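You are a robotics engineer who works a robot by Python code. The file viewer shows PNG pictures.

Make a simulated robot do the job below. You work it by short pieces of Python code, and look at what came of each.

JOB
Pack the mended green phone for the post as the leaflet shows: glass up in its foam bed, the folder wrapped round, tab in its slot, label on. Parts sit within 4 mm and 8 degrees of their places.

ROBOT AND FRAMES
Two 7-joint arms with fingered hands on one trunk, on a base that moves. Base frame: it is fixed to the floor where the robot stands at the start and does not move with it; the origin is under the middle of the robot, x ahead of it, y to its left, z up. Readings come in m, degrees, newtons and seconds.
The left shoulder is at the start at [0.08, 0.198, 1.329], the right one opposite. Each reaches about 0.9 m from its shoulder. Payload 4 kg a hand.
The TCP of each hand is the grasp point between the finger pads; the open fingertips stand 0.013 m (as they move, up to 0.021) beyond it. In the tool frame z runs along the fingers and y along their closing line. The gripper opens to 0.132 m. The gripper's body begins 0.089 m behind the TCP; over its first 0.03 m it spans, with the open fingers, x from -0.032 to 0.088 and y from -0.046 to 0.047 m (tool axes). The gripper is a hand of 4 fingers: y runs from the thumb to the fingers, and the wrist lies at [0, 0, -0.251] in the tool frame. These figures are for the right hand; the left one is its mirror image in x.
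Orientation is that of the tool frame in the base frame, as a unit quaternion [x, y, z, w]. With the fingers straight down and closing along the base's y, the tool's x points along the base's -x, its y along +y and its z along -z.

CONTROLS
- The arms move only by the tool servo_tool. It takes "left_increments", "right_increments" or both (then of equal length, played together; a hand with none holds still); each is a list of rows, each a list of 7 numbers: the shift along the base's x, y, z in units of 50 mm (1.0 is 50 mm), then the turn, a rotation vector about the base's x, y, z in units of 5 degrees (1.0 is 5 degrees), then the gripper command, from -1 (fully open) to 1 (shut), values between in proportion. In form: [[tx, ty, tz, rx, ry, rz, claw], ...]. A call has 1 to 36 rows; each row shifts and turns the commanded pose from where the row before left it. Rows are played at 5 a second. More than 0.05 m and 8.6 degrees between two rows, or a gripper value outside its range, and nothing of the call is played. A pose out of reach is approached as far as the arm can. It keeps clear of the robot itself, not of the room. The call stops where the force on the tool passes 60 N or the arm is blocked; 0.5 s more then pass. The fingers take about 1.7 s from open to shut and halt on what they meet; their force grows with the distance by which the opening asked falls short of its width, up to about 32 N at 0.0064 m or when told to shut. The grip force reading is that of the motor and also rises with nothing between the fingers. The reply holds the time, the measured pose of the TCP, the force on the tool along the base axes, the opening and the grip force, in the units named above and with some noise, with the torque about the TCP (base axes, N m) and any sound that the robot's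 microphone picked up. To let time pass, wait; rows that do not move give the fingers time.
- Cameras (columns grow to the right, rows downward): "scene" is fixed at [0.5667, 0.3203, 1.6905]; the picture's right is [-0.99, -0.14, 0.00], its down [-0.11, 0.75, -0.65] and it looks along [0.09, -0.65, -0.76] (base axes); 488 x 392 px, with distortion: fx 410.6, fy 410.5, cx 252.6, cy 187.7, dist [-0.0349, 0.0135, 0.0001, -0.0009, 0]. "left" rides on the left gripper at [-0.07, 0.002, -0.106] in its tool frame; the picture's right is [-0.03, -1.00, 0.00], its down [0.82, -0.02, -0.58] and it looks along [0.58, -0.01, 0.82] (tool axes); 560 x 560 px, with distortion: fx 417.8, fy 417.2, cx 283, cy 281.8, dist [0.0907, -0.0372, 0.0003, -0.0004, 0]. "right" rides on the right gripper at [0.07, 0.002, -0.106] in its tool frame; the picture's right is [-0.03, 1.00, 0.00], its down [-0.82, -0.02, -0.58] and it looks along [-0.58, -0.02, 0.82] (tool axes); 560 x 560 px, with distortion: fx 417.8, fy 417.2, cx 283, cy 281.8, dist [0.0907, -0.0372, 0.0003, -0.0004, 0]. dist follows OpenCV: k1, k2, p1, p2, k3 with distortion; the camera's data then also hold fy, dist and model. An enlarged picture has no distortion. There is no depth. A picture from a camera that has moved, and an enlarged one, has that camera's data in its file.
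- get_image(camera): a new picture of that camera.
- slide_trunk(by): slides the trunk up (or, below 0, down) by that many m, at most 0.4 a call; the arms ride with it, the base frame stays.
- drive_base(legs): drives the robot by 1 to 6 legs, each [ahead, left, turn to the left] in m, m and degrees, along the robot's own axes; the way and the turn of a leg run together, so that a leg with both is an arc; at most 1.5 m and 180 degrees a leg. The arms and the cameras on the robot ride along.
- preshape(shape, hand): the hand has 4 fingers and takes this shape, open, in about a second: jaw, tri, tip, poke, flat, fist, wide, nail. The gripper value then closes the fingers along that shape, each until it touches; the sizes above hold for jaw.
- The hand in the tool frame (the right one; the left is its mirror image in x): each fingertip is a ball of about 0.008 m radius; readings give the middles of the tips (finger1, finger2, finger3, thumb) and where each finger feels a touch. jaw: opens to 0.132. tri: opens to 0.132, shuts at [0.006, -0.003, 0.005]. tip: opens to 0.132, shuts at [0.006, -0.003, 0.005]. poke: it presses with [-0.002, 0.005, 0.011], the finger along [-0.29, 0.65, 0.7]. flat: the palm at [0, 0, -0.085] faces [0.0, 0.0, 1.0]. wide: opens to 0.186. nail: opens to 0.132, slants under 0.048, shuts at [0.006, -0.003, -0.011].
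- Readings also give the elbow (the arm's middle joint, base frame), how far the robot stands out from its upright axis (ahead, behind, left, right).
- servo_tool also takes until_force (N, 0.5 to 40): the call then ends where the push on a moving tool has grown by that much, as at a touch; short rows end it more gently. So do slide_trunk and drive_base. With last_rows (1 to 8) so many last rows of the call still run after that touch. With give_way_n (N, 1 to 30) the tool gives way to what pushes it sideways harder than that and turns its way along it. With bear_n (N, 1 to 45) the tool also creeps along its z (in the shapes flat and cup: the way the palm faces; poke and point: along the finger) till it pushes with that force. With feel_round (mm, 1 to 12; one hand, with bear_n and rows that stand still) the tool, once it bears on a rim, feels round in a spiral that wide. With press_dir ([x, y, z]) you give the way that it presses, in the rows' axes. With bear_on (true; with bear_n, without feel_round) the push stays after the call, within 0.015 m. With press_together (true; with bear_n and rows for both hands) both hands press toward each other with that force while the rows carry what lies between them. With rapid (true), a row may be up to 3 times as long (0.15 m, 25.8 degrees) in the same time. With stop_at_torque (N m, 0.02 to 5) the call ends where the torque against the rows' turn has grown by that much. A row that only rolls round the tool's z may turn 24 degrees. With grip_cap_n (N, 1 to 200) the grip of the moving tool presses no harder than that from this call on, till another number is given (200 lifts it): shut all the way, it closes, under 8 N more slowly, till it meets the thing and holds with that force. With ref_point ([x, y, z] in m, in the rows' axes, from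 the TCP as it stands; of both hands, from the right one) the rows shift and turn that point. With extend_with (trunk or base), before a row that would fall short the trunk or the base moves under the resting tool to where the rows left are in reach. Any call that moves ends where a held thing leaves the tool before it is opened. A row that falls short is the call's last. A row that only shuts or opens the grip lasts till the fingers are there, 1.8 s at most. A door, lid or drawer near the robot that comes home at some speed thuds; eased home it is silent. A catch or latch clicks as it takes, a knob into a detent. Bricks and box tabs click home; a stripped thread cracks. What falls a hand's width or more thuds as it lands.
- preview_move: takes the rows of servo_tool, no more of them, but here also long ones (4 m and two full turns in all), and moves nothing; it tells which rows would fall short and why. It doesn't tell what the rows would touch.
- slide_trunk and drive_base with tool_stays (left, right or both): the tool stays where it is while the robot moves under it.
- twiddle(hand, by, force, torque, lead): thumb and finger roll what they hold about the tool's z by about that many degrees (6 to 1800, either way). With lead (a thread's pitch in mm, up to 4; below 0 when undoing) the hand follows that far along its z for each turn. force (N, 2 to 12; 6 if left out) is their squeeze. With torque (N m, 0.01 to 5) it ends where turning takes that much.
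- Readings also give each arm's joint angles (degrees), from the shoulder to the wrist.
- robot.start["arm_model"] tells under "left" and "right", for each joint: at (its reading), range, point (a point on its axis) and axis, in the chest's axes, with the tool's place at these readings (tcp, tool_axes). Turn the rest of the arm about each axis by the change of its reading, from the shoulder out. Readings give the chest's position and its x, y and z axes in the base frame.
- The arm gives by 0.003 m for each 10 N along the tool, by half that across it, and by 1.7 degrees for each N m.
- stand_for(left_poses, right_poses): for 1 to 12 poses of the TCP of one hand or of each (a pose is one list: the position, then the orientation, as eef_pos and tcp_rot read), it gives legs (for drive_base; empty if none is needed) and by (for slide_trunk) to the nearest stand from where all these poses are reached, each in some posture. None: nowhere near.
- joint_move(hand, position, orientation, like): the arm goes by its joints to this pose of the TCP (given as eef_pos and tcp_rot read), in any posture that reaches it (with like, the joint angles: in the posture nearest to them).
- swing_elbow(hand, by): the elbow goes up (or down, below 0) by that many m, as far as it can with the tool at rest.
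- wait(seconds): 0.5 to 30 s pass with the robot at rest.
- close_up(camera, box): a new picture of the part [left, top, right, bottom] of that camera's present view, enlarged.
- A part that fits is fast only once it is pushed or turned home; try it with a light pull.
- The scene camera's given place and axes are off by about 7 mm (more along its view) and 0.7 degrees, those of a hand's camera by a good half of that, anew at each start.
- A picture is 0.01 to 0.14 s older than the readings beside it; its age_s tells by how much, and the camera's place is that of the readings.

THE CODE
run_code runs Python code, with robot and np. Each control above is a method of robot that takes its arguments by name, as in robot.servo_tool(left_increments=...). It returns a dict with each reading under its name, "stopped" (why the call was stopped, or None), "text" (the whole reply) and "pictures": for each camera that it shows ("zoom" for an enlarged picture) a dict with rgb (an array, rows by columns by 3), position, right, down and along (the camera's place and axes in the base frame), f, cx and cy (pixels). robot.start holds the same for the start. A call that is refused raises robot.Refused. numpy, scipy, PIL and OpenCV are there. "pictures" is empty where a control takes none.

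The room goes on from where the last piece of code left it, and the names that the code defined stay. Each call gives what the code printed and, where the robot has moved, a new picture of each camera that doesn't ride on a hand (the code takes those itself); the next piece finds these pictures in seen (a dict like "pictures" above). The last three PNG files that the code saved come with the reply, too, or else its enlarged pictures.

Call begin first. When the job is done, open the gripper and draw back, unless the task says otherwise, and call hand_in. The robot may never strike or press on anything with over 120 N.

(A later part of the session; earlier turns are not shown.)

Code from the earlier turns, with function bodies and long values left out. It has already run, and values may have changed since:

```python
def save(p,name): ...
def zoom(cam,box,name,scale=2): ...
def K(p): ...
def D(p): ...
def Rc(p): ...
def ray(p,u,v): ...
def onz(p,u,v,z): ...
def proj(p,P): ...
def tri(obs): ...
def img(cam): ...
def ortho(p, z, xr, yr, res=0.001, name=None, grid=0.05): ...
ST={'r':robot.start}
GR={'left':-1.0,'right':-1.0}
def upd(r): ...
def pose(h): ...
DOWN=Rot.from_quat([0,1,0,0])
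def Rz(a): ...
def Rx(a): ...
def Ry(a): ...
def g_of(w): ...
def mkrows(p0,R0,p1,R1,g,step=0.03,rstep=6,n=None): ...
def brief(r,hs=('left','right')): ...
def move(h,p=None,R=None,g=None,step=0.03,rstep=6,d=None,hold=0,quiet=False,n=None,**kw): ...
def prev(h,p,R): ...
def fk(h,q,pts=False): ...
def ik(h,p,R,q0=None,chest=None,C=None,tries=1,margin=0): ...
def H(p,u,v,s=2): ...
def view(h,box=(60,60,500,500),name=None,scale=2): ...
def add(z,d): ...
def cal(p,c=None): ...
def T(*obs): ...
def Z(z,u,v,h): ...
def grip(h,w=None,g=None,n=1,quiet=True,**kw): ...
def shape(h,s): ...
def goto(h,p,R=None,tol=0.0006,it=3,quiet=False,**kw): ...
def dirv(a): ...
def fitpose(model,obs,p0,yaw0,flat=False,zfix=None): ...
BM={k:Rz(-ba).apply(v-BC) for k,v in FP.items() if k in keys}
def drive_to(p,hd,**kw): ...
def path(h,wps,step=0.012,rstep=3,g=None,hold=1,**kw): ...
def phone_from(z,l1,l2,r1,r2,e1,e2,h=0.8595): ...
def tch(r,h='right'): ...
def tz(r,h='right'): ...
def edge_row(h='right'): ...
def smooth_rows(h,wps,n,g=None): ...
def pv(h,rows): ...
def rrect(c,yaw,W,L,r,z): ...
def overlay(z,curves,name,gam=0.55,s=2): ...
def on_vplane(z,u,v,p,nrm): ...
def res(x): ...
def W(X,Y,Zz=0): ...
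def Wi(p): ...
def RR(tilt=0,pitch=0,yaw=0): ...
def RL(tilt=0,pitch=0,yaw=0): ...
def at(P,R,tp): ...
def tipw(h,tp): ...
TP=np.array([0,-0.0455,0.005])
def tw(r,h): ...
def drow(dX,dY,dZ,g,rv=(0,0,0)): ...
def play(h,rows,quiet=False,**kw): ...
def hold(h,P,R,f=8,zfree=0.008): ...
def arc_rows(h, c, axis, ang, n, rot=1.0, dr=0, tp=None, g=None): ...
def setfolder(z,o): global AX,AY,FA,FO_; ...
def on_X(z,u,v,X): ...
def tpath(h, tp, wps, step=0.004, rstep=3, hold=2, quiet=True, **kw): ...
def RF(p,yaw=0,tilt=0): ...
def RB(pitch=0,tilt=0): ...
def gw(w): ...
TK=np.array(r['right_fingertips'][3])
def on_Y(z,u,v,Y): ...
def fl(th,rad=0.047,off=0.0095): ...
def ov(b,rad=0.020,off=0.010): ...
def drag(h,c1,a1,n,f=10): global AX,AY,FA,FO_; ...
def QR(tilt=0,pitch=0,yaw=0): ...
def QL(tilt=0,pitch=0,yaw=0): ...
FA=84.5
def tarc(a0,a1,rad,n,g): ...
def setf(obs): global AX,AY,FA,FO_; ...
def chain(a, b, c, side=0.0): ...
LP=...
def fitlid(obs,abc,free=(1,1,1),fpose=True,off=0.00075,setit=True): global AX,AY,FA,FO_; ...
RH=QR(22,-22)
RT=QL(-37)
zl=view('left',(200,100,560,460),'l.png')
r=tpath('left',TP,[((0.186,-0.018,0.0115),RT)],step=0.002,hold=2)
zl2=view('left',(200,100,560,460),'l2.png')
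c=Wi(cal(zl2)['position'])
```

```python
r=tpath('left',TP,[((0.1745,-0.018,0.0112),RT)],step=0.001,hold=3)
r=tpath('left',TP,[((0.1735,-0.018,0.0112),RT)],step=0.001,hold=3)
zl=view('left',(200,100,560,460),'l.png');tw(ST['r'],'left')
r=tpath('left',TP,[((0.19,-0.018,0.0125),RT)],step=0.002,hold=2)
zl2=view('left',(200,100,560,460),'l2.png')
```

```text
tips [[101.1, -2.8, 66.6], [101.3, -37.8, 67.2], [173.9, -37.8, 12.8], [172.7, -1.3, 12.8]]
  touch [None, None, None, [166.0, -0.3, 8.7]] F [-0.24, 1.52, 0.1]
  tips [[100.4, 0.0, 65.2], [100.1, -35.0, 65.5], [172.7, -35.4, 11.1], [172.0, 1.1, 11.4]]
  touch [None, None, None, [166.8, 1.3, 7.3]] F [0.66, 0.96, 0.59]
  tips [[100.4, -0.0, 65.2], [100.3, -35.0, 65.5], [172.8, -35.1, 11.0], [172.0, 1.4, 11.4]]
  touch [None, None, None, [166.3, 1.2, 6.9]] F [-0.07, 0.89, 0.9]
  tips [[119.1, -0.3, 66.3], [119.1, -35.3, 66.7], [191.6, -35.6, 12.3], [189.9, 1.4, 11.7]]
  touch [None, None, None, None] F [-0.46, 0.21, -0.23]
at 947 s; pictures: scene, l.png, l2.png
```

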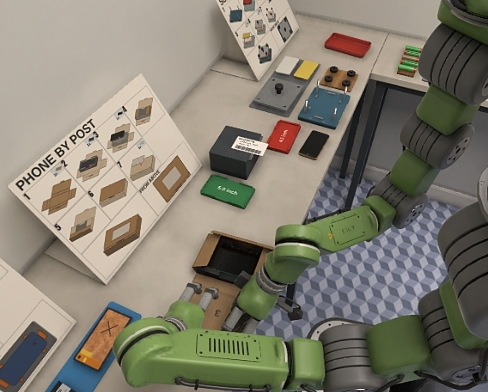

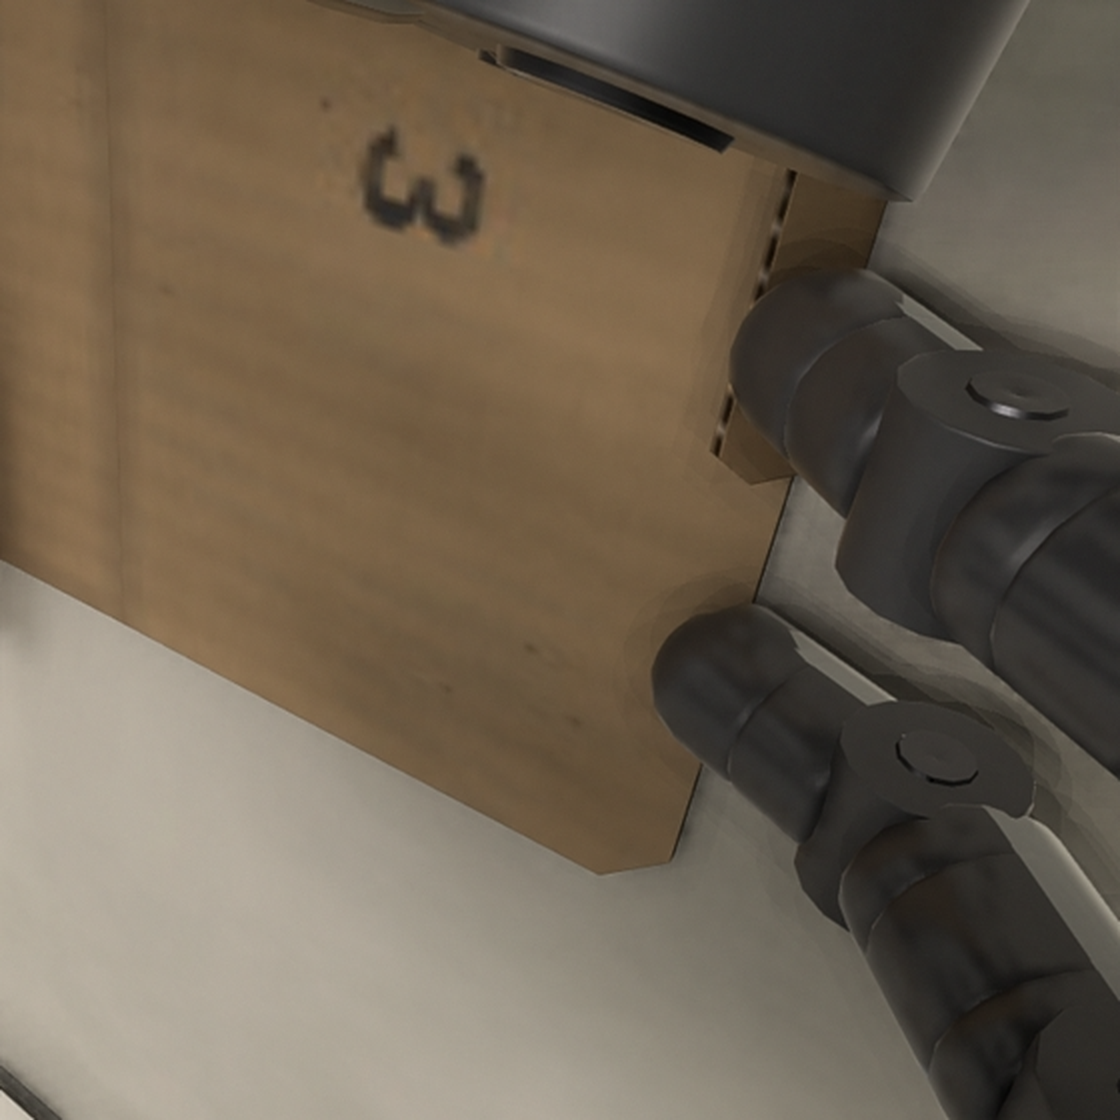

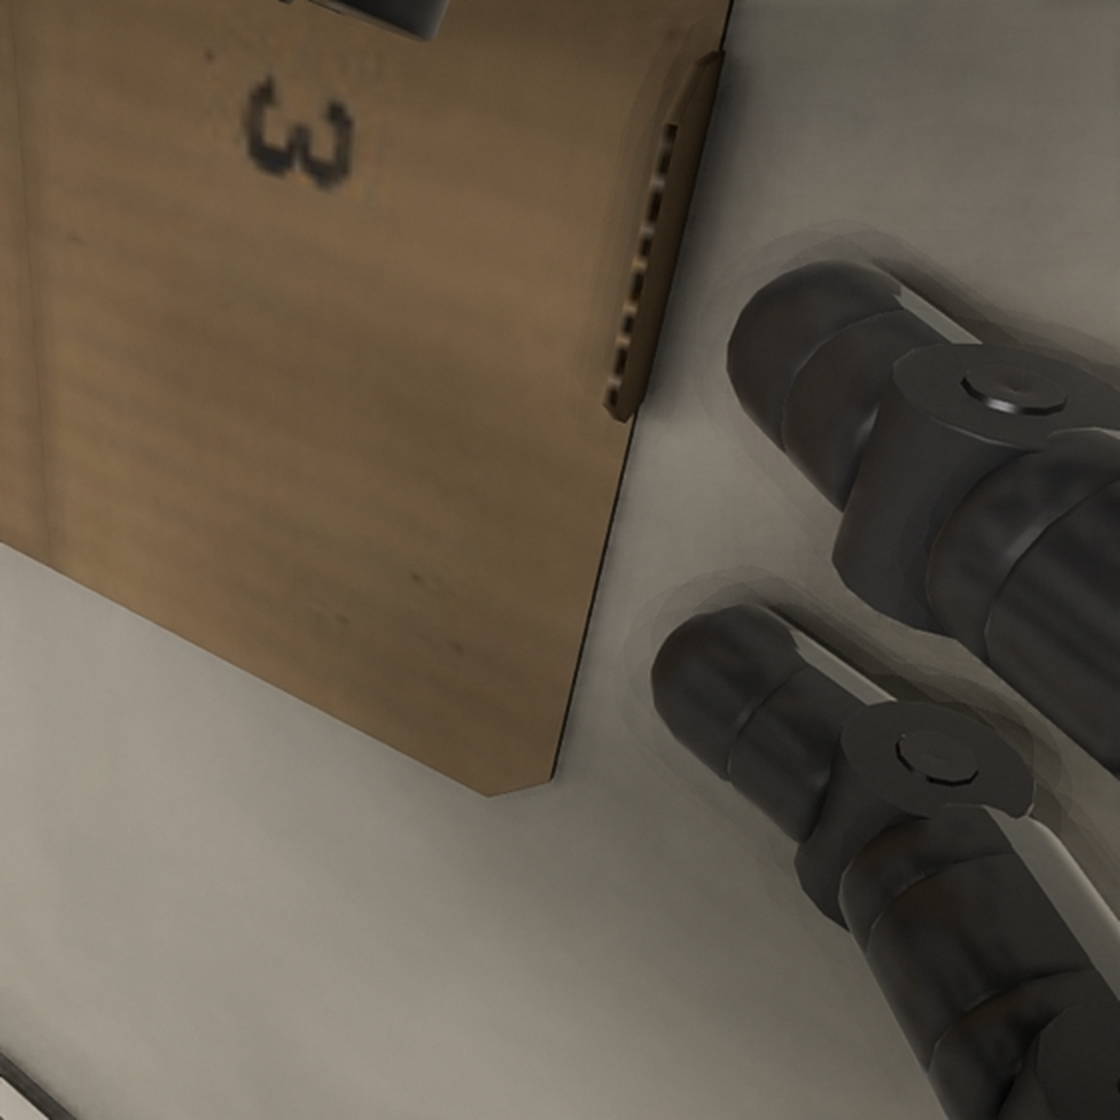

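```python
LP['tab_l0o']=(2,0,0.018);LP['tab_r0o']=(2,0,-0.018)
a2=fitlid([(zl2,'lid_r1',488,797),(zl2,'lid_r2',552,779),(zl2,'c_r',50,566)],[0,0,85],free=(0,0,0))
a2=fitlid([(zl2,'tab_r2',617,406),(zl2,'tab_l2',677,125),(zl2,'tab_l0o',724,53),(zl2,'tab_r0o',637,410)],[0,0,85],free=(0,0,1),off=-0.00075,setit=False)
c=Wi(cal(zl2)['position']);print(c,np.degrees(np.arctan2(c[2],c[0]-0.1696)))
base_ang=np.degrees(np.arctan2(c[2],c[0]-0.1696))
for u,v in ((677,125),(617,406),(724,53),(637,410)):
    print(Wi(Z(zl2,u,v,0.8515+0.0102)),Wi(Z(zl2,u,v,0.8515-0.00075)))
```

```text
pose [ 0.676  -0.1609 79.1082] angles [-0. -0. 85.] rms px 1.19
pose [ 0.6774 -0.1626 79.5238] angles [ 0.      0.     84.2178] rms px 1.97
[0.2098 0.0486 0.1261] 72.33138973111286
[0.1699 0.0138 0.0102] [ 0.1662  0.0105 -0.0008]
[ 0.1704 -0.0141  0.0102] [ 0.1667 -0.02   -0.0008]
[0.1725 0.0204 0.0102] [ 0.169   0.0177 -0.0008]
[ 0.1725 -0.0138  0.0102] [ 0.1689 -0.0196 -0.0008]
at 947 s; pictures: none, as the robot has not moved
```

```python
r=tpath('left',TP,[((0.2,-0.018,0.03),RT)],step=0.006)
r=tpath('right',TK,[((0.148,0.046,0.016),RH),((0.141,0.046,0.04),RH)],step=0.003)
r=tpath('right',TK,[((0.12,0.05,0.09),RH),((0.0,0.06,0.15),QR(10,-15)),((-0.08,0.03,0.15),QR(10,-10))],step=0.02)
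def QF(phi=20,roll=0): return Rz(FA)*Ry(-phi)*Rx(roll)*DOWN
print(QF().as_matrix())
TU=np.array([-0.018,0,0.005])
for phi in (10,20,30):
  for P in ((-0.025,0,0.038),(-0.06,0,0.02),(-0.08,0,0.14)):
    R_=QF(phi);print(phi,P,ik('right',at(W(*P),R_,TU),R_,tries=3))
print(ST['r']['right_joint angles'],ST['r']['chest position'])
```

```text
tips [[127.1, -2.9, 83.6], [127.6, -37.9, 84.3], [200.3, -37.4, 30.1], [198.0, -0.4, 29.2]]
  touch [None, None, None, None] F [-0.06, -0.06, -0.24]
  tips [[138.4, 77.0, 64.9], [133.5, 43.3, 76.5], [113.3, 43.0, 69.2], [139.6, 47.0, 33.6]]
  touch [None, None, None, None] F [-0.18, -0.13, -0.07]
  tips [[-75.4, 53.0, 185.6], [-76.9, 17.5, 191.4], [-98.1, 17.3, 188.1], [-79.7, 29.3, 149.6]]
  touch [None, None, None, None] F [0.36, 0.12, -0.3]
[[-0.1776 -0.982   0.0646]
 [-0.9228  0.189   0.3359]
 [-0.342  -0.     -0.9397]]
10 (-0.025, 0, 0.038) (np.float64(6.149230256342851e-07), array([-14.9284, -20.2342,  51.1118,  77.0861, 141.7832, 131.5022, -24.9904]))
10 (-0.06, 0, 0.02) (np.float64(6.591050783098853e-07), array([ -9.5467, -22.0901,  49.4896,  78.075 , 143.7453, 128.8435, -28.9169]))
10 (-0.08, 0, 0.14) (np.float64(1.141312885736998e-06), array([ -6.3039, -34.9559,  84.0786,  66.3793, 129.7444, 149.028 , -44.917 ]))
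20 (-0.025, 0, 0.038) (np.float64(6.714880024588374e-07), array([ -8.3752, -20.5069,  45.9197,  81.7232, 154.9143, 126.8604, -26.2904]))
20 (-0.06, 0, 0.02) (np.float64(7.372220517199545e-07), array([ -2.6626, -21.7222,  44.7776,  81.22  , 156.0538, 125.569 , -31.7547]))
20 (-0.08, 0, 0.14) (np.float64(2.5933614880321e-06), array([  0.717 , -31.4302,  73.4154,  75.3118, 139.1998, 151.1828, -48.5435]))
30 (-0.025, 0, 0.038) (np.float64(4.758277193386831e-06), array([ -1.9688,  -7.0878,  16.0231, 100.4161, 164.    , 129.5397, -30.5826]))
30 (-0.06, 0, 0.02) (np.float64(5.1279374017206845e-06), array([  3.9208,  -7.0985,  13.9776,  99.4411, 164.    , 130.0069, -37.4273]))
30 (-0.08, 0, 0.14) (np.float64(1.7434352508683543e-06), array([  7.3405, -26.1853,  61.0324,  82.8734, 149.0257, 153.1095, -51.2824]))
[-13.4, -34.1, 61.3, 101.2, 120.9, 155.0, 47.0] [0.246, -0.1026, 1.3616]
at 955 s; pictures: scene
```

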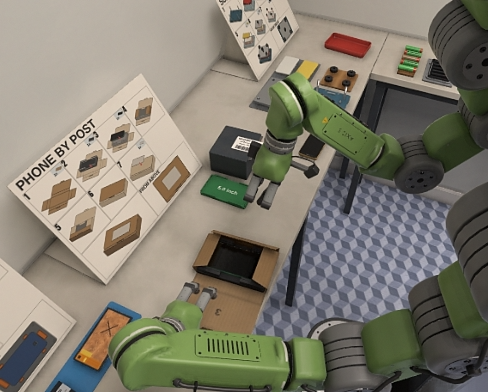

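```python
shape('right','jaw')
RQ=QF(15)
p0,R0=pose('right')
rows=mkrows(p0,R0,at(W(-0.06,0,0.12),RQ,TU),RQ,g_of(0.085),rstep=7)
p=pv('right',rows)
if 'every row' in p['text']: r=play('right',rows+[[0]*6+[g_of(0.085)]]*2,quiet=True);tw(r,'right')
r=tpath('right',TU,[((-0.05,0,0.09),RQ)],step=0.01)
zr=view('right',(30,0,530,500),'r.png')
zl=view('left',(0,0,560,560),'l.png')
```

```text
PREVIEW every row is in reach
right fingertips at the last pose, as now bent (base frame): [[0.587, -0.239, 0.963], [0.594, -0.205, 0.971], [0.735, -0.232, 0.971], [0.729, -0.264, 0.962]]
  tips [[-92.5, 50.6, 110.7], [-58.0, 49.3, 120.4], [-58.3, -50.7, 120.9], [-93.3, -50.7, 110.4]]
  touch [None, None, None, None] F [0.2, 0.26, 0.11]
  tips [[-86.1, 51.8, 81.2], [-51.6, 50.5, 90.5], [-51.9, -49.5, 90.8], [-87.1, -49.5, 80.7]]
  touch [None, None, None, None] F [0.19, 0.26, -0.23]
at 962 s; pictures: scene, r.png, l.png
```

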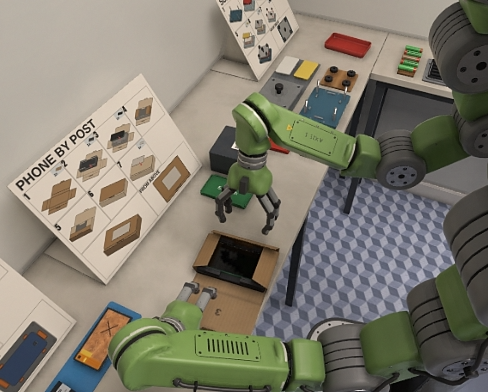

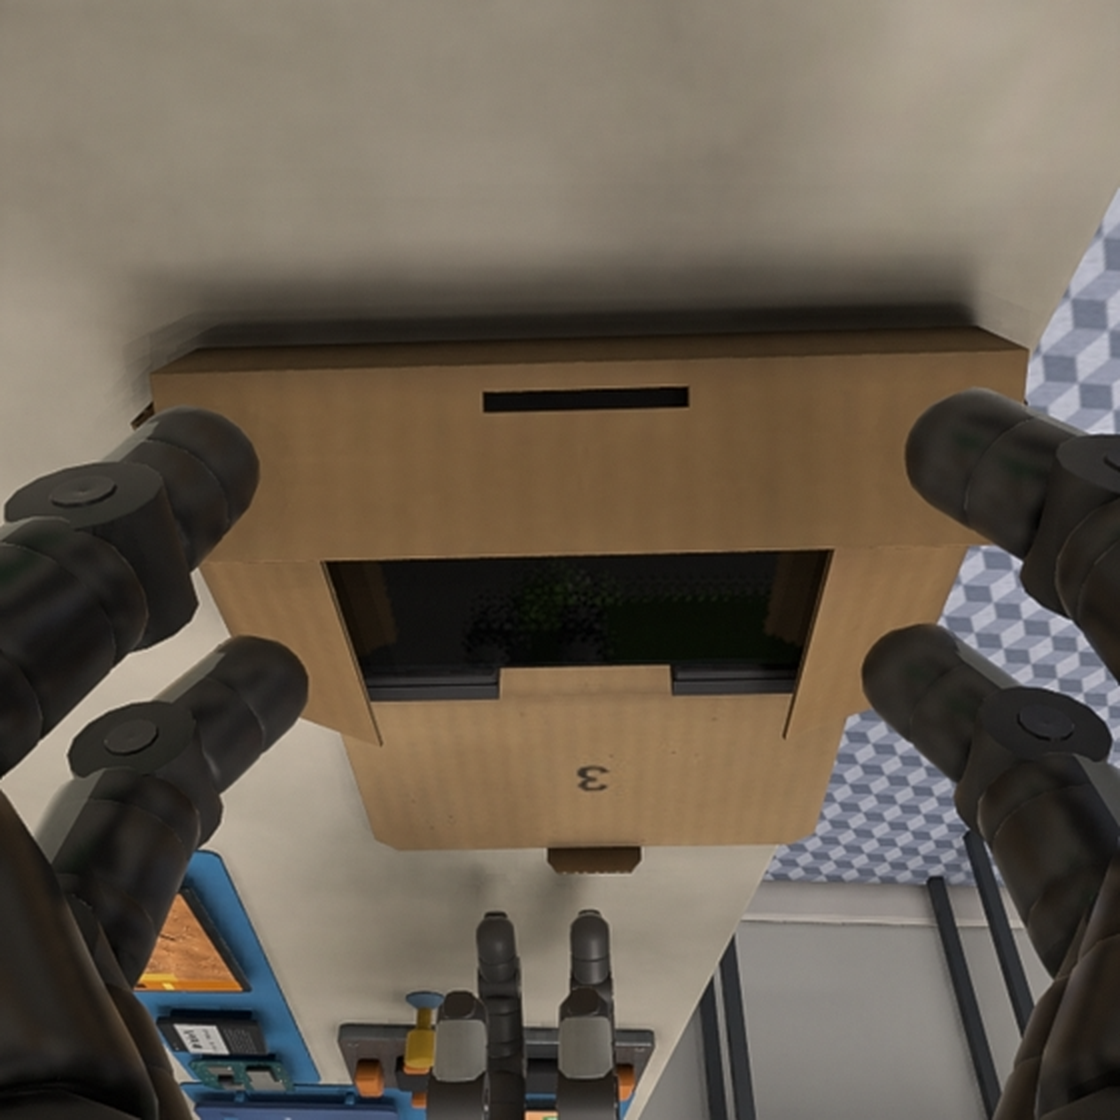

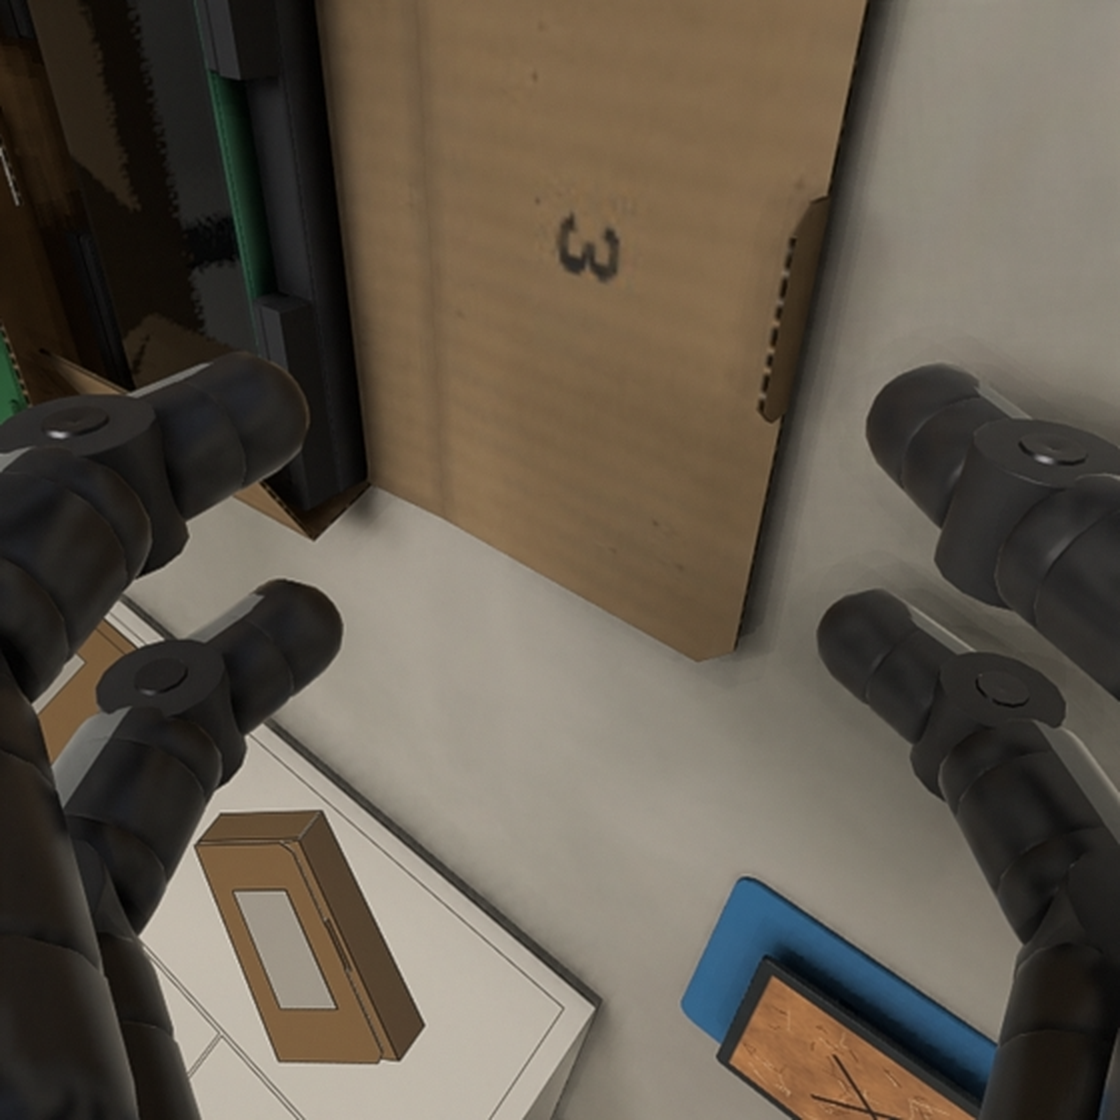

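```python
BM['bfr']=np.array([-0.0486,-0.083,-0.0015]);BM['bfl']=np.array([-0.0486,0.083,-0.0015])
abc=fitlid([(zl,'b_r',370,484),(zl,'c_r',445,520),(zl,'lid_r1',698,661),(zl,'lid_r2',735,651),(zl,'tab_r2',757,411),(zl,'tab_l2',789,238),(zr,'lid_r1',376,838),(zr,'lid_r2',398,849),(zr,'lid_l1',815,833),(zr,'lid_l2',793,843),(zr,'tab_r2',555,872),(zr,'tab_l2',634,871),(zr,'bfr',196,349),(zr,'bfl',976,326)],[0,12,84],free=(1,1,1))
ch=chain(*abc);print(ch(2,0,0))
print('crease',on_Y(zr,151,372,-0.083),on_Y(zr,1029,349,0.083))
print('slot',on_Y(zr,483,393,-0.0195),on_Y(zr,689,386,0.0195),on_Y(zr,484,413,-0.0195),on_Y(zr,689,406,0.0195))
print('base',on_Y(zr,196,349,-0.083),on_Y(zr,976,326,0.083))
```

```text
pose [ 0.6737 -0.1608 79.3426] angles [ 0.5432  3.3727 91.2174] rms px 0.79
[0.1694 0.     0.0058]
crease [-0.0588 -0.083   0.022 ] [-0.059   0.083   0.0235]
slot [-0.0543 -0.0195  0.0256] [-0.0562  0.0195  0.0279] [-0.0512 -0.0195  0.0277] [-0.0533  0.0195  0.0301]
base [-0.049  -0.083  -0.0002] [-0.0483  0.083  -0.0008]
at 962 s; pictures: none, as the robot has not moved
```

```python
print(Wi(T((zl,735,651),(zr,398,849))),Wi(T((zl,698,661),(zr,376,838))))
print(Wi(T((zl,757,411),(zr,555,872))),Wi(T((zl,789,238),(zr,634,871))))
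print(on_Y(zl,735,651,-0.075),on_Y(zl,698,661,-0.083),on_Y(zl,445,520,-0.083),on_Y(zl,370,484,-0.083))
```

```text
Traceback (most recent call last):
  File "code132", line 1, in <module>
    print(Wi(T((zl,735,651),(zr,398,849))),Wi(T((zl,698,661),(zr,376,838))))
          ~~^^^^^^^^^^^^^^^^^^^^^^^^^^^^^^
  File "code54", line 20, in Wi
    def Wi(p): return Rz(-FA).apply(np.array(p)-FO_)
                                    ~~~~~~~~^^^
ValueError: setting an array element with a sequence. The requested array has an inhomogeneous shape after 1 dimensions. The detected shape was (2,) + inhomogeneous part.
at 962 s; pictures: none, as the robot has not moved
```

```python
for a,b in (((735,651),(398,849)),((698,661),(376,838)),((757,411),(555,872)),((789,238),(634,871))):
    t=T((zl,*a),(zr,*b));print(Wi(t[0]),t[1])
print(on_Y(zl,735,651,-0.075),on_Y(zl,698,661,-0.083),on_Y(zl,445,520,-0.083),on_Y(zl,370,484,-0.083))
```

```text
[ 0.169  -0.0752  0.0058] [0.0004, 0.0004]
[ 0.1609 -0.0825  0.0055] [0.0, 0.0]
[ 0.1679 -0.0145  0.017 ] [0.0006, 0.0006]
[0.1678 0.0143 0.0175] [0.0001, 0.0001]
[ 0.1689 -0.075   0.0054] [ 0.1607 -0.083   0.005 ] [ 0.078  -0.083   0.0002] [ 0.0487 -0.083   0.0006]
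at 962 s; pictures: none, as the robot has not moved
```

```python
RT=QL(-37);RQ=QF(20)
r=tpath('left',TP,[((0.195,-0.049,0.02),RT),((0.184,-0.049,0.0112),RT)],step=0.005,until_force=2)
r=tpath('left',TP,[((0.178,-0.049,0.0108),RT)],step=0.002,until_force=2)
r=tpath('right',TU,[((-0.056,0,0.068),RQ)],step=0.006)
r=tpath('right',TU,[((-0.053,0,0.056),RQ)],step=0.003,until_force=2)
zr=view('right',(30,0,530,500),'r.png')
zl=view('left',(200,100,560,460),'l.png')
```

```text
tips [[112.1, -30.5, 65.5], [111.9, -65.5, 66.0], [184.4, -66.2, 11.4], [182.8, -29.2, 10.7]]
  touch [None, None, None, None] F [0.04, 0.18, 0.19]
  tips [[104.9, -30.1, 66.3], [104.7, -65.1, 66.8], [177.2, -65.7, 12.2], [175.6, -28.7, 11.5]]
  touch [None, None, None, None] F [-0.31, 0.29, 0.14]
  tips [[-87.5, 50.4, 55.5], [-54.0, 49.2, 68.0], [-53.9, -50.8, 68.4], [-88.0, -50.9, 55.0]]
  touch [None, None, None, None] F [0.15, -0.27, -0.25]
  tips [[-89.1, 50.5, 43.5], [-55.5, 49.3, 56.0], [-55.4, -50.7, 56.4], [-89.5, -50.8, 43.0]]
  touch [None, None, None, None] F [-0.33, -0.08, 0.08]
at 970 s; pictures: scene, r.png, l.png
```

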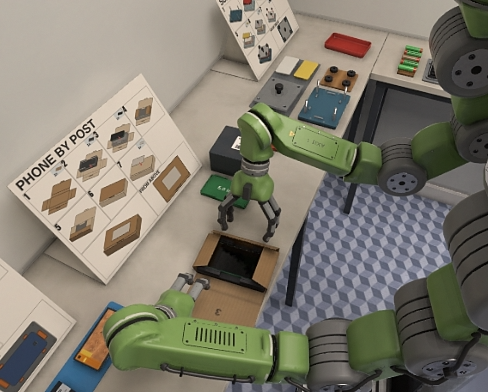

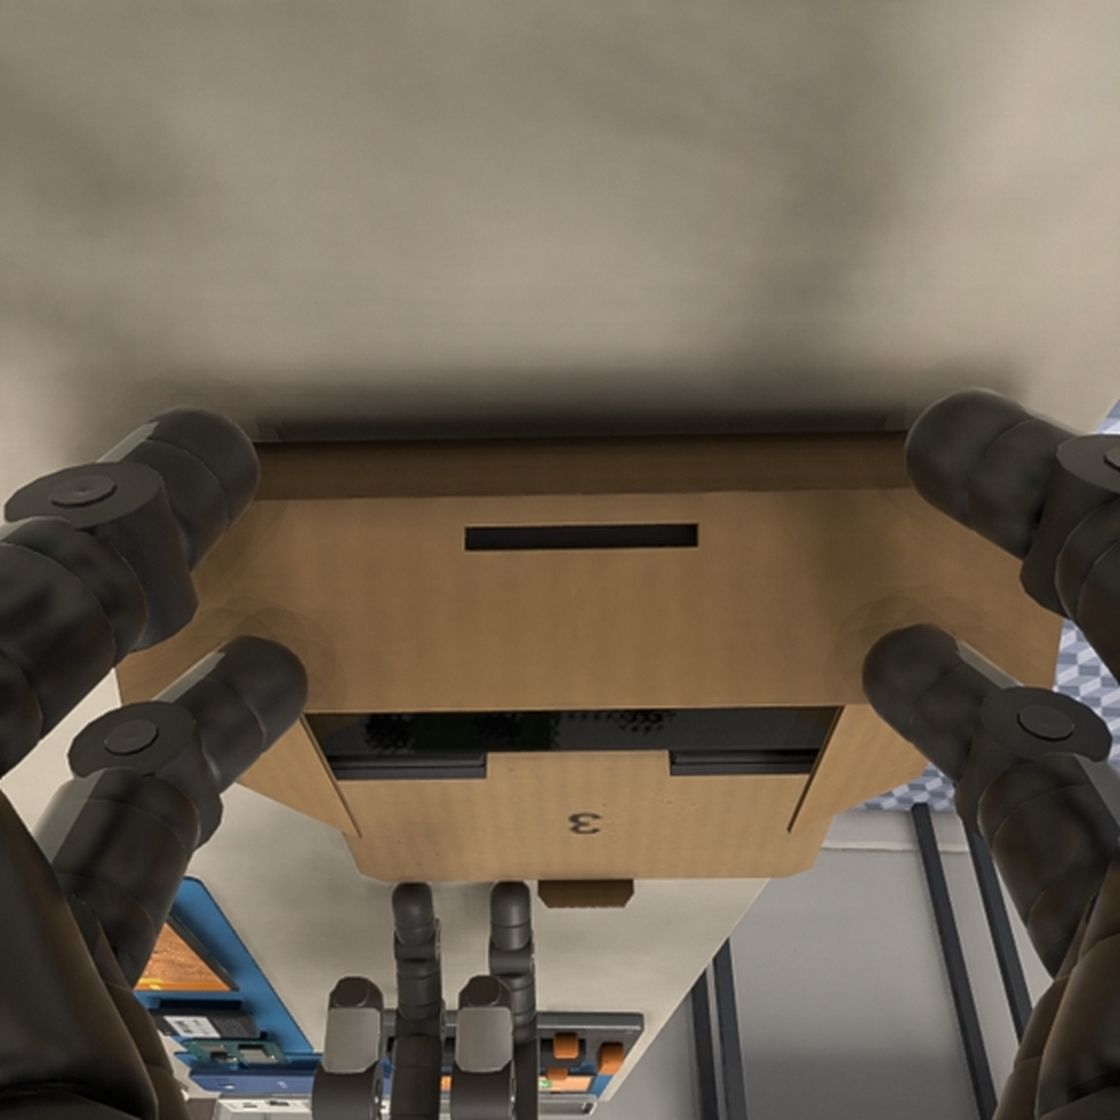

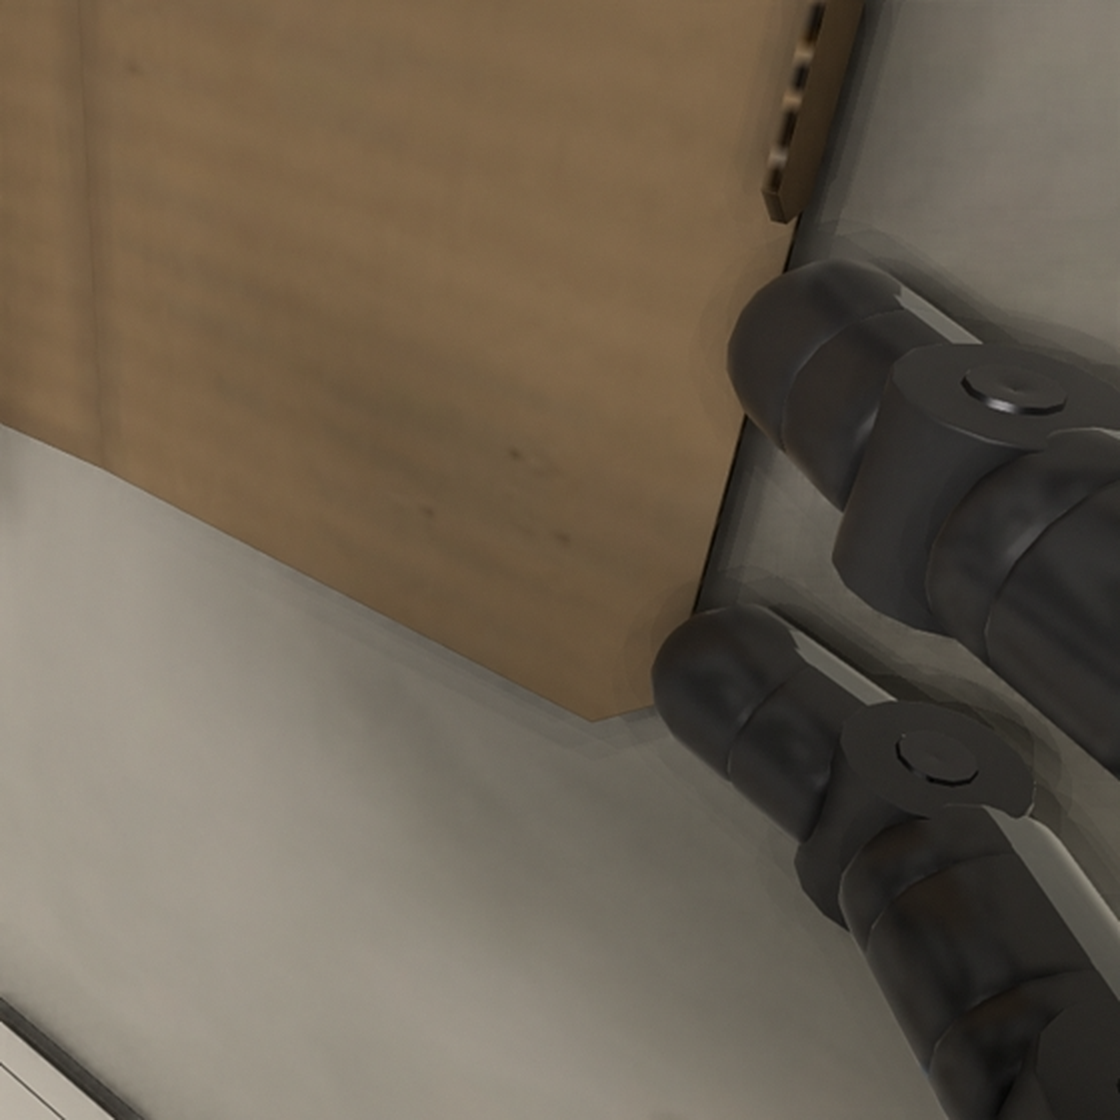

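```python
r=tpath('left',TP,[((0.178,-0.049,0.0095),RT)],step=0.002,until_force=2)
r=tpath('right',TU,[((-0.047,0,0.051),RQ),((-0.039,0,0.047),RQ)],step=0.0012,until_force=6);tw(r,'left')
zr=view('right',(30,100,530,500),'r.png')
r=tpath('right',TU,[((-0.032,0,0.042),RQ),((-0.029,0,0.037),RQ)],step=0.001,until_force=7);tw(r,'left')
zr2=view('right',(30,100,530,500),'r2.png')
zS=zoom('scene',(170,200,310,340),'s.png')
```

```text
tips [[105.9, -32.8, 62.9], [105.4, -67.8, 63.3], [178.2, -68.8, 9.1], [176.9, -31.8, 8.6]]
  touch [None, None, None, None] F [0.44, -0.37, -0.08]
  tips [[-71.6, 51.6, 33.9], [-37.8, 52.0, 46.2], [-39.4, -50.9, 45.9], [-73.1, -49.7, 33.4]]
  touch [None, [-31.3, 54.9, 39.7], [-31.1, -54.0, 38.5], None] F [-0.4, -0.59, 1.03]
  tips [[105.9, -32.8, 63.3], [105.5, -67.8, 63.6], [178.3, -67.8, 8.7], [177.0, -31.8, 9.1]]
  touch [None, None, None, [171.6, -31.5, 5.8]] F [0.17, 0.66, 0.18]
  tips [[-61.3, 50.7, 26.0], [-27.0, 49.6, 38.7], [-27.2, -51.0, 38.6], [-61.8, -50.6, 25.8]]
  touch [None, None, [-28.1, -54.0, 29.5], None] F [-0.22, 0.46, 1.69]
  tips [[106.0, -32.7, 63.3], [105.6, -67.7, 63.6], [178.4, -67.7, 8.7], [178.2, -30.6, 8.8]]
  touch [None, None, None, None] F [0.46, 0.21, -0.02]
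at 980 s; pictures: scene, r.png, r2.png, s.png
```

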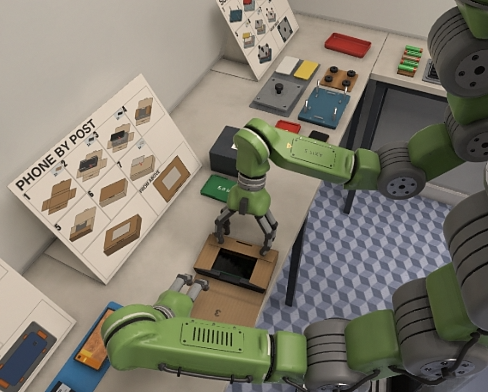

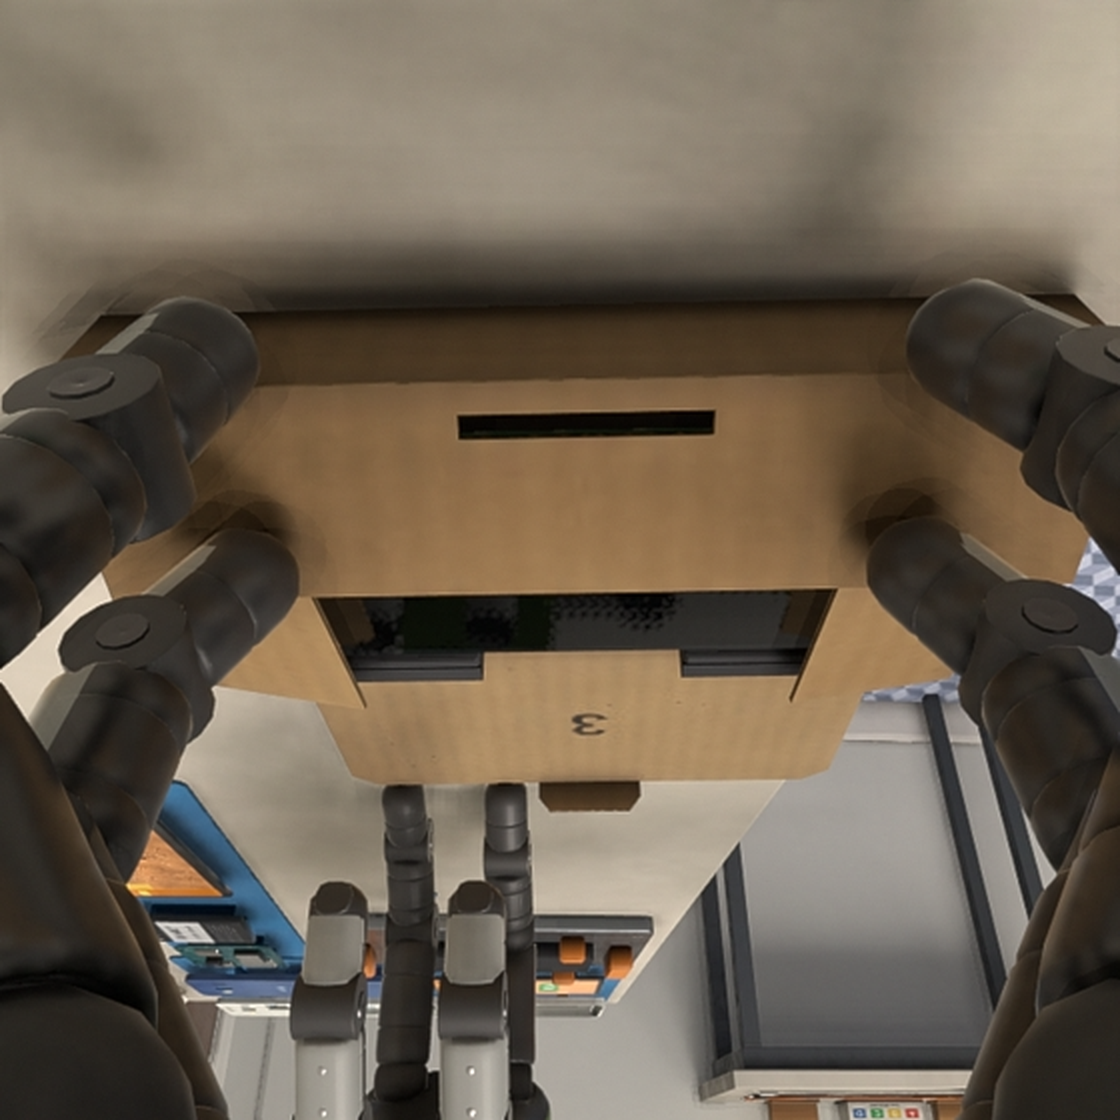

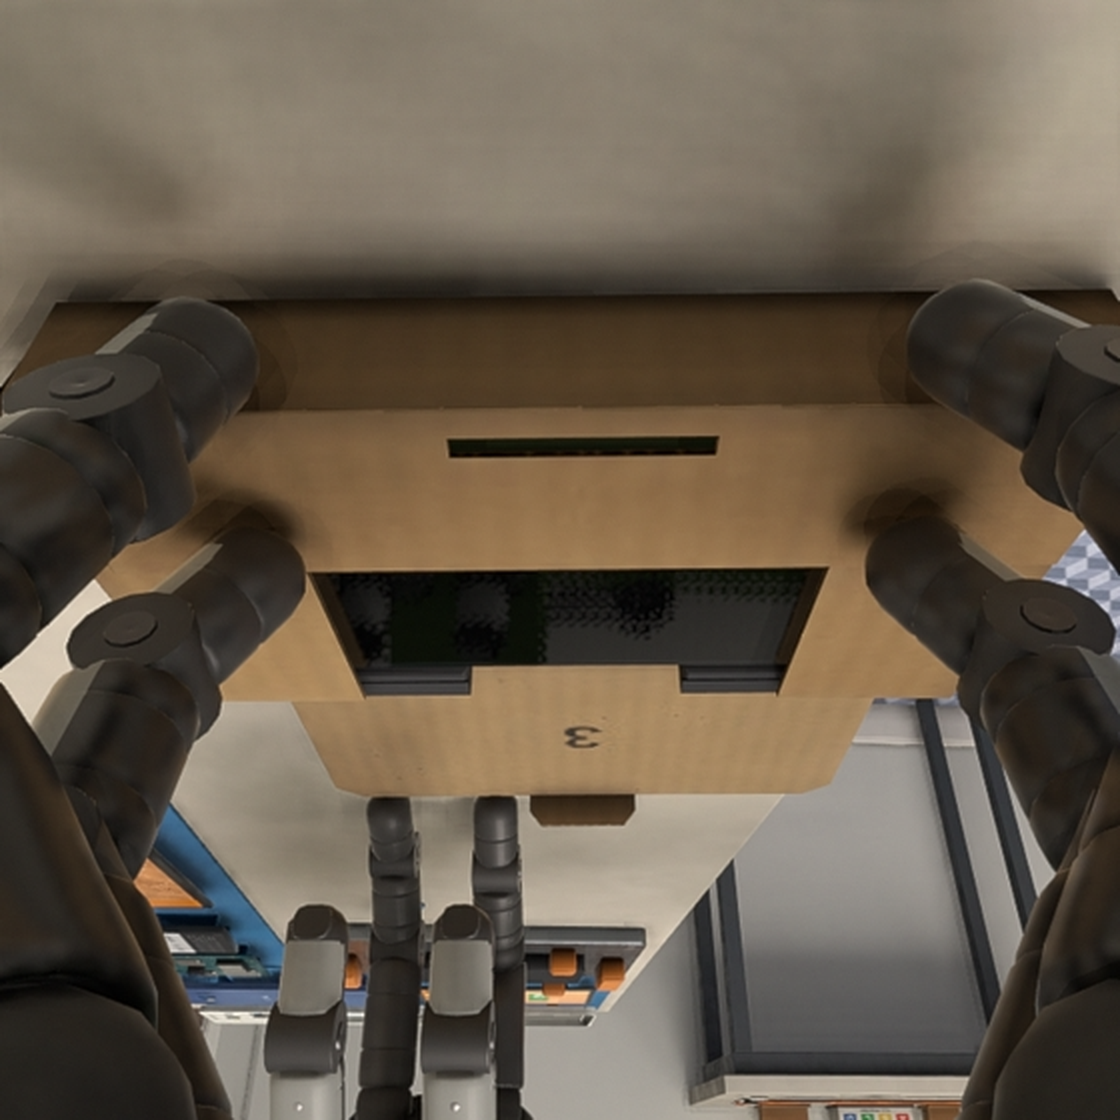

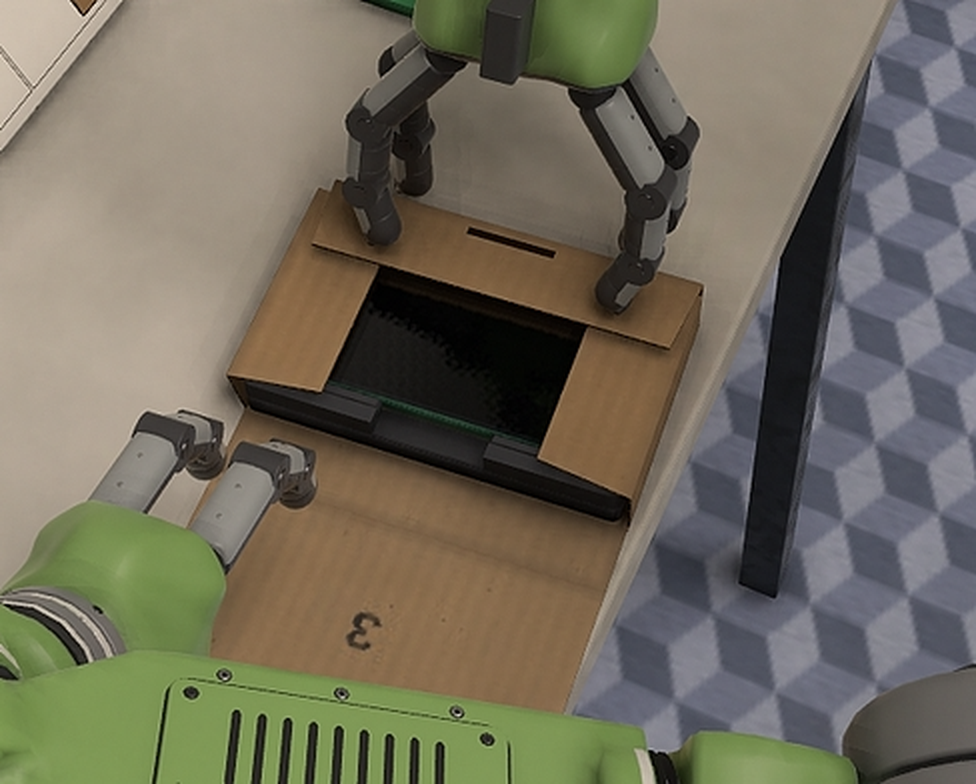

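```python
r=play('right',[[0]*6+[GR['right']]]*8,bear_n=10,bear_on=True,press_dir=[0,0,-1],quiet=True);tw(r,'right');tw(r,'left')
zr=view('right',(0,100,560,500),'r.png')
zl=view('left',(0,60,360,420),'l.png')
zS=zoom('scene',(185,220,290,300),'s.png');zS['hand']='scene'
```

```text
tips [[-61.0, 50.5, 22.3], [-27.4, 50.3, 34.9], [-26.8, -49.5, 35.6], [-61.3, -50.8, 22.0]]
  touch [None, [-28.1, 53.2, 25.0], [-27.8, -52.9, 25.3], None] F [-0.71, -0.42, 7.7]
  tips [[105.8, -32.3, 63.4], [105.4, -67.3, 63.7], [178.2, -67.3, 8.8], [178.0, -30.2, 8.9]]
  touch [None, None, None, None] F [0.26, 0.39, -0.02]
at 983 s; pictures: scene, r.png, l.png, s.png
```

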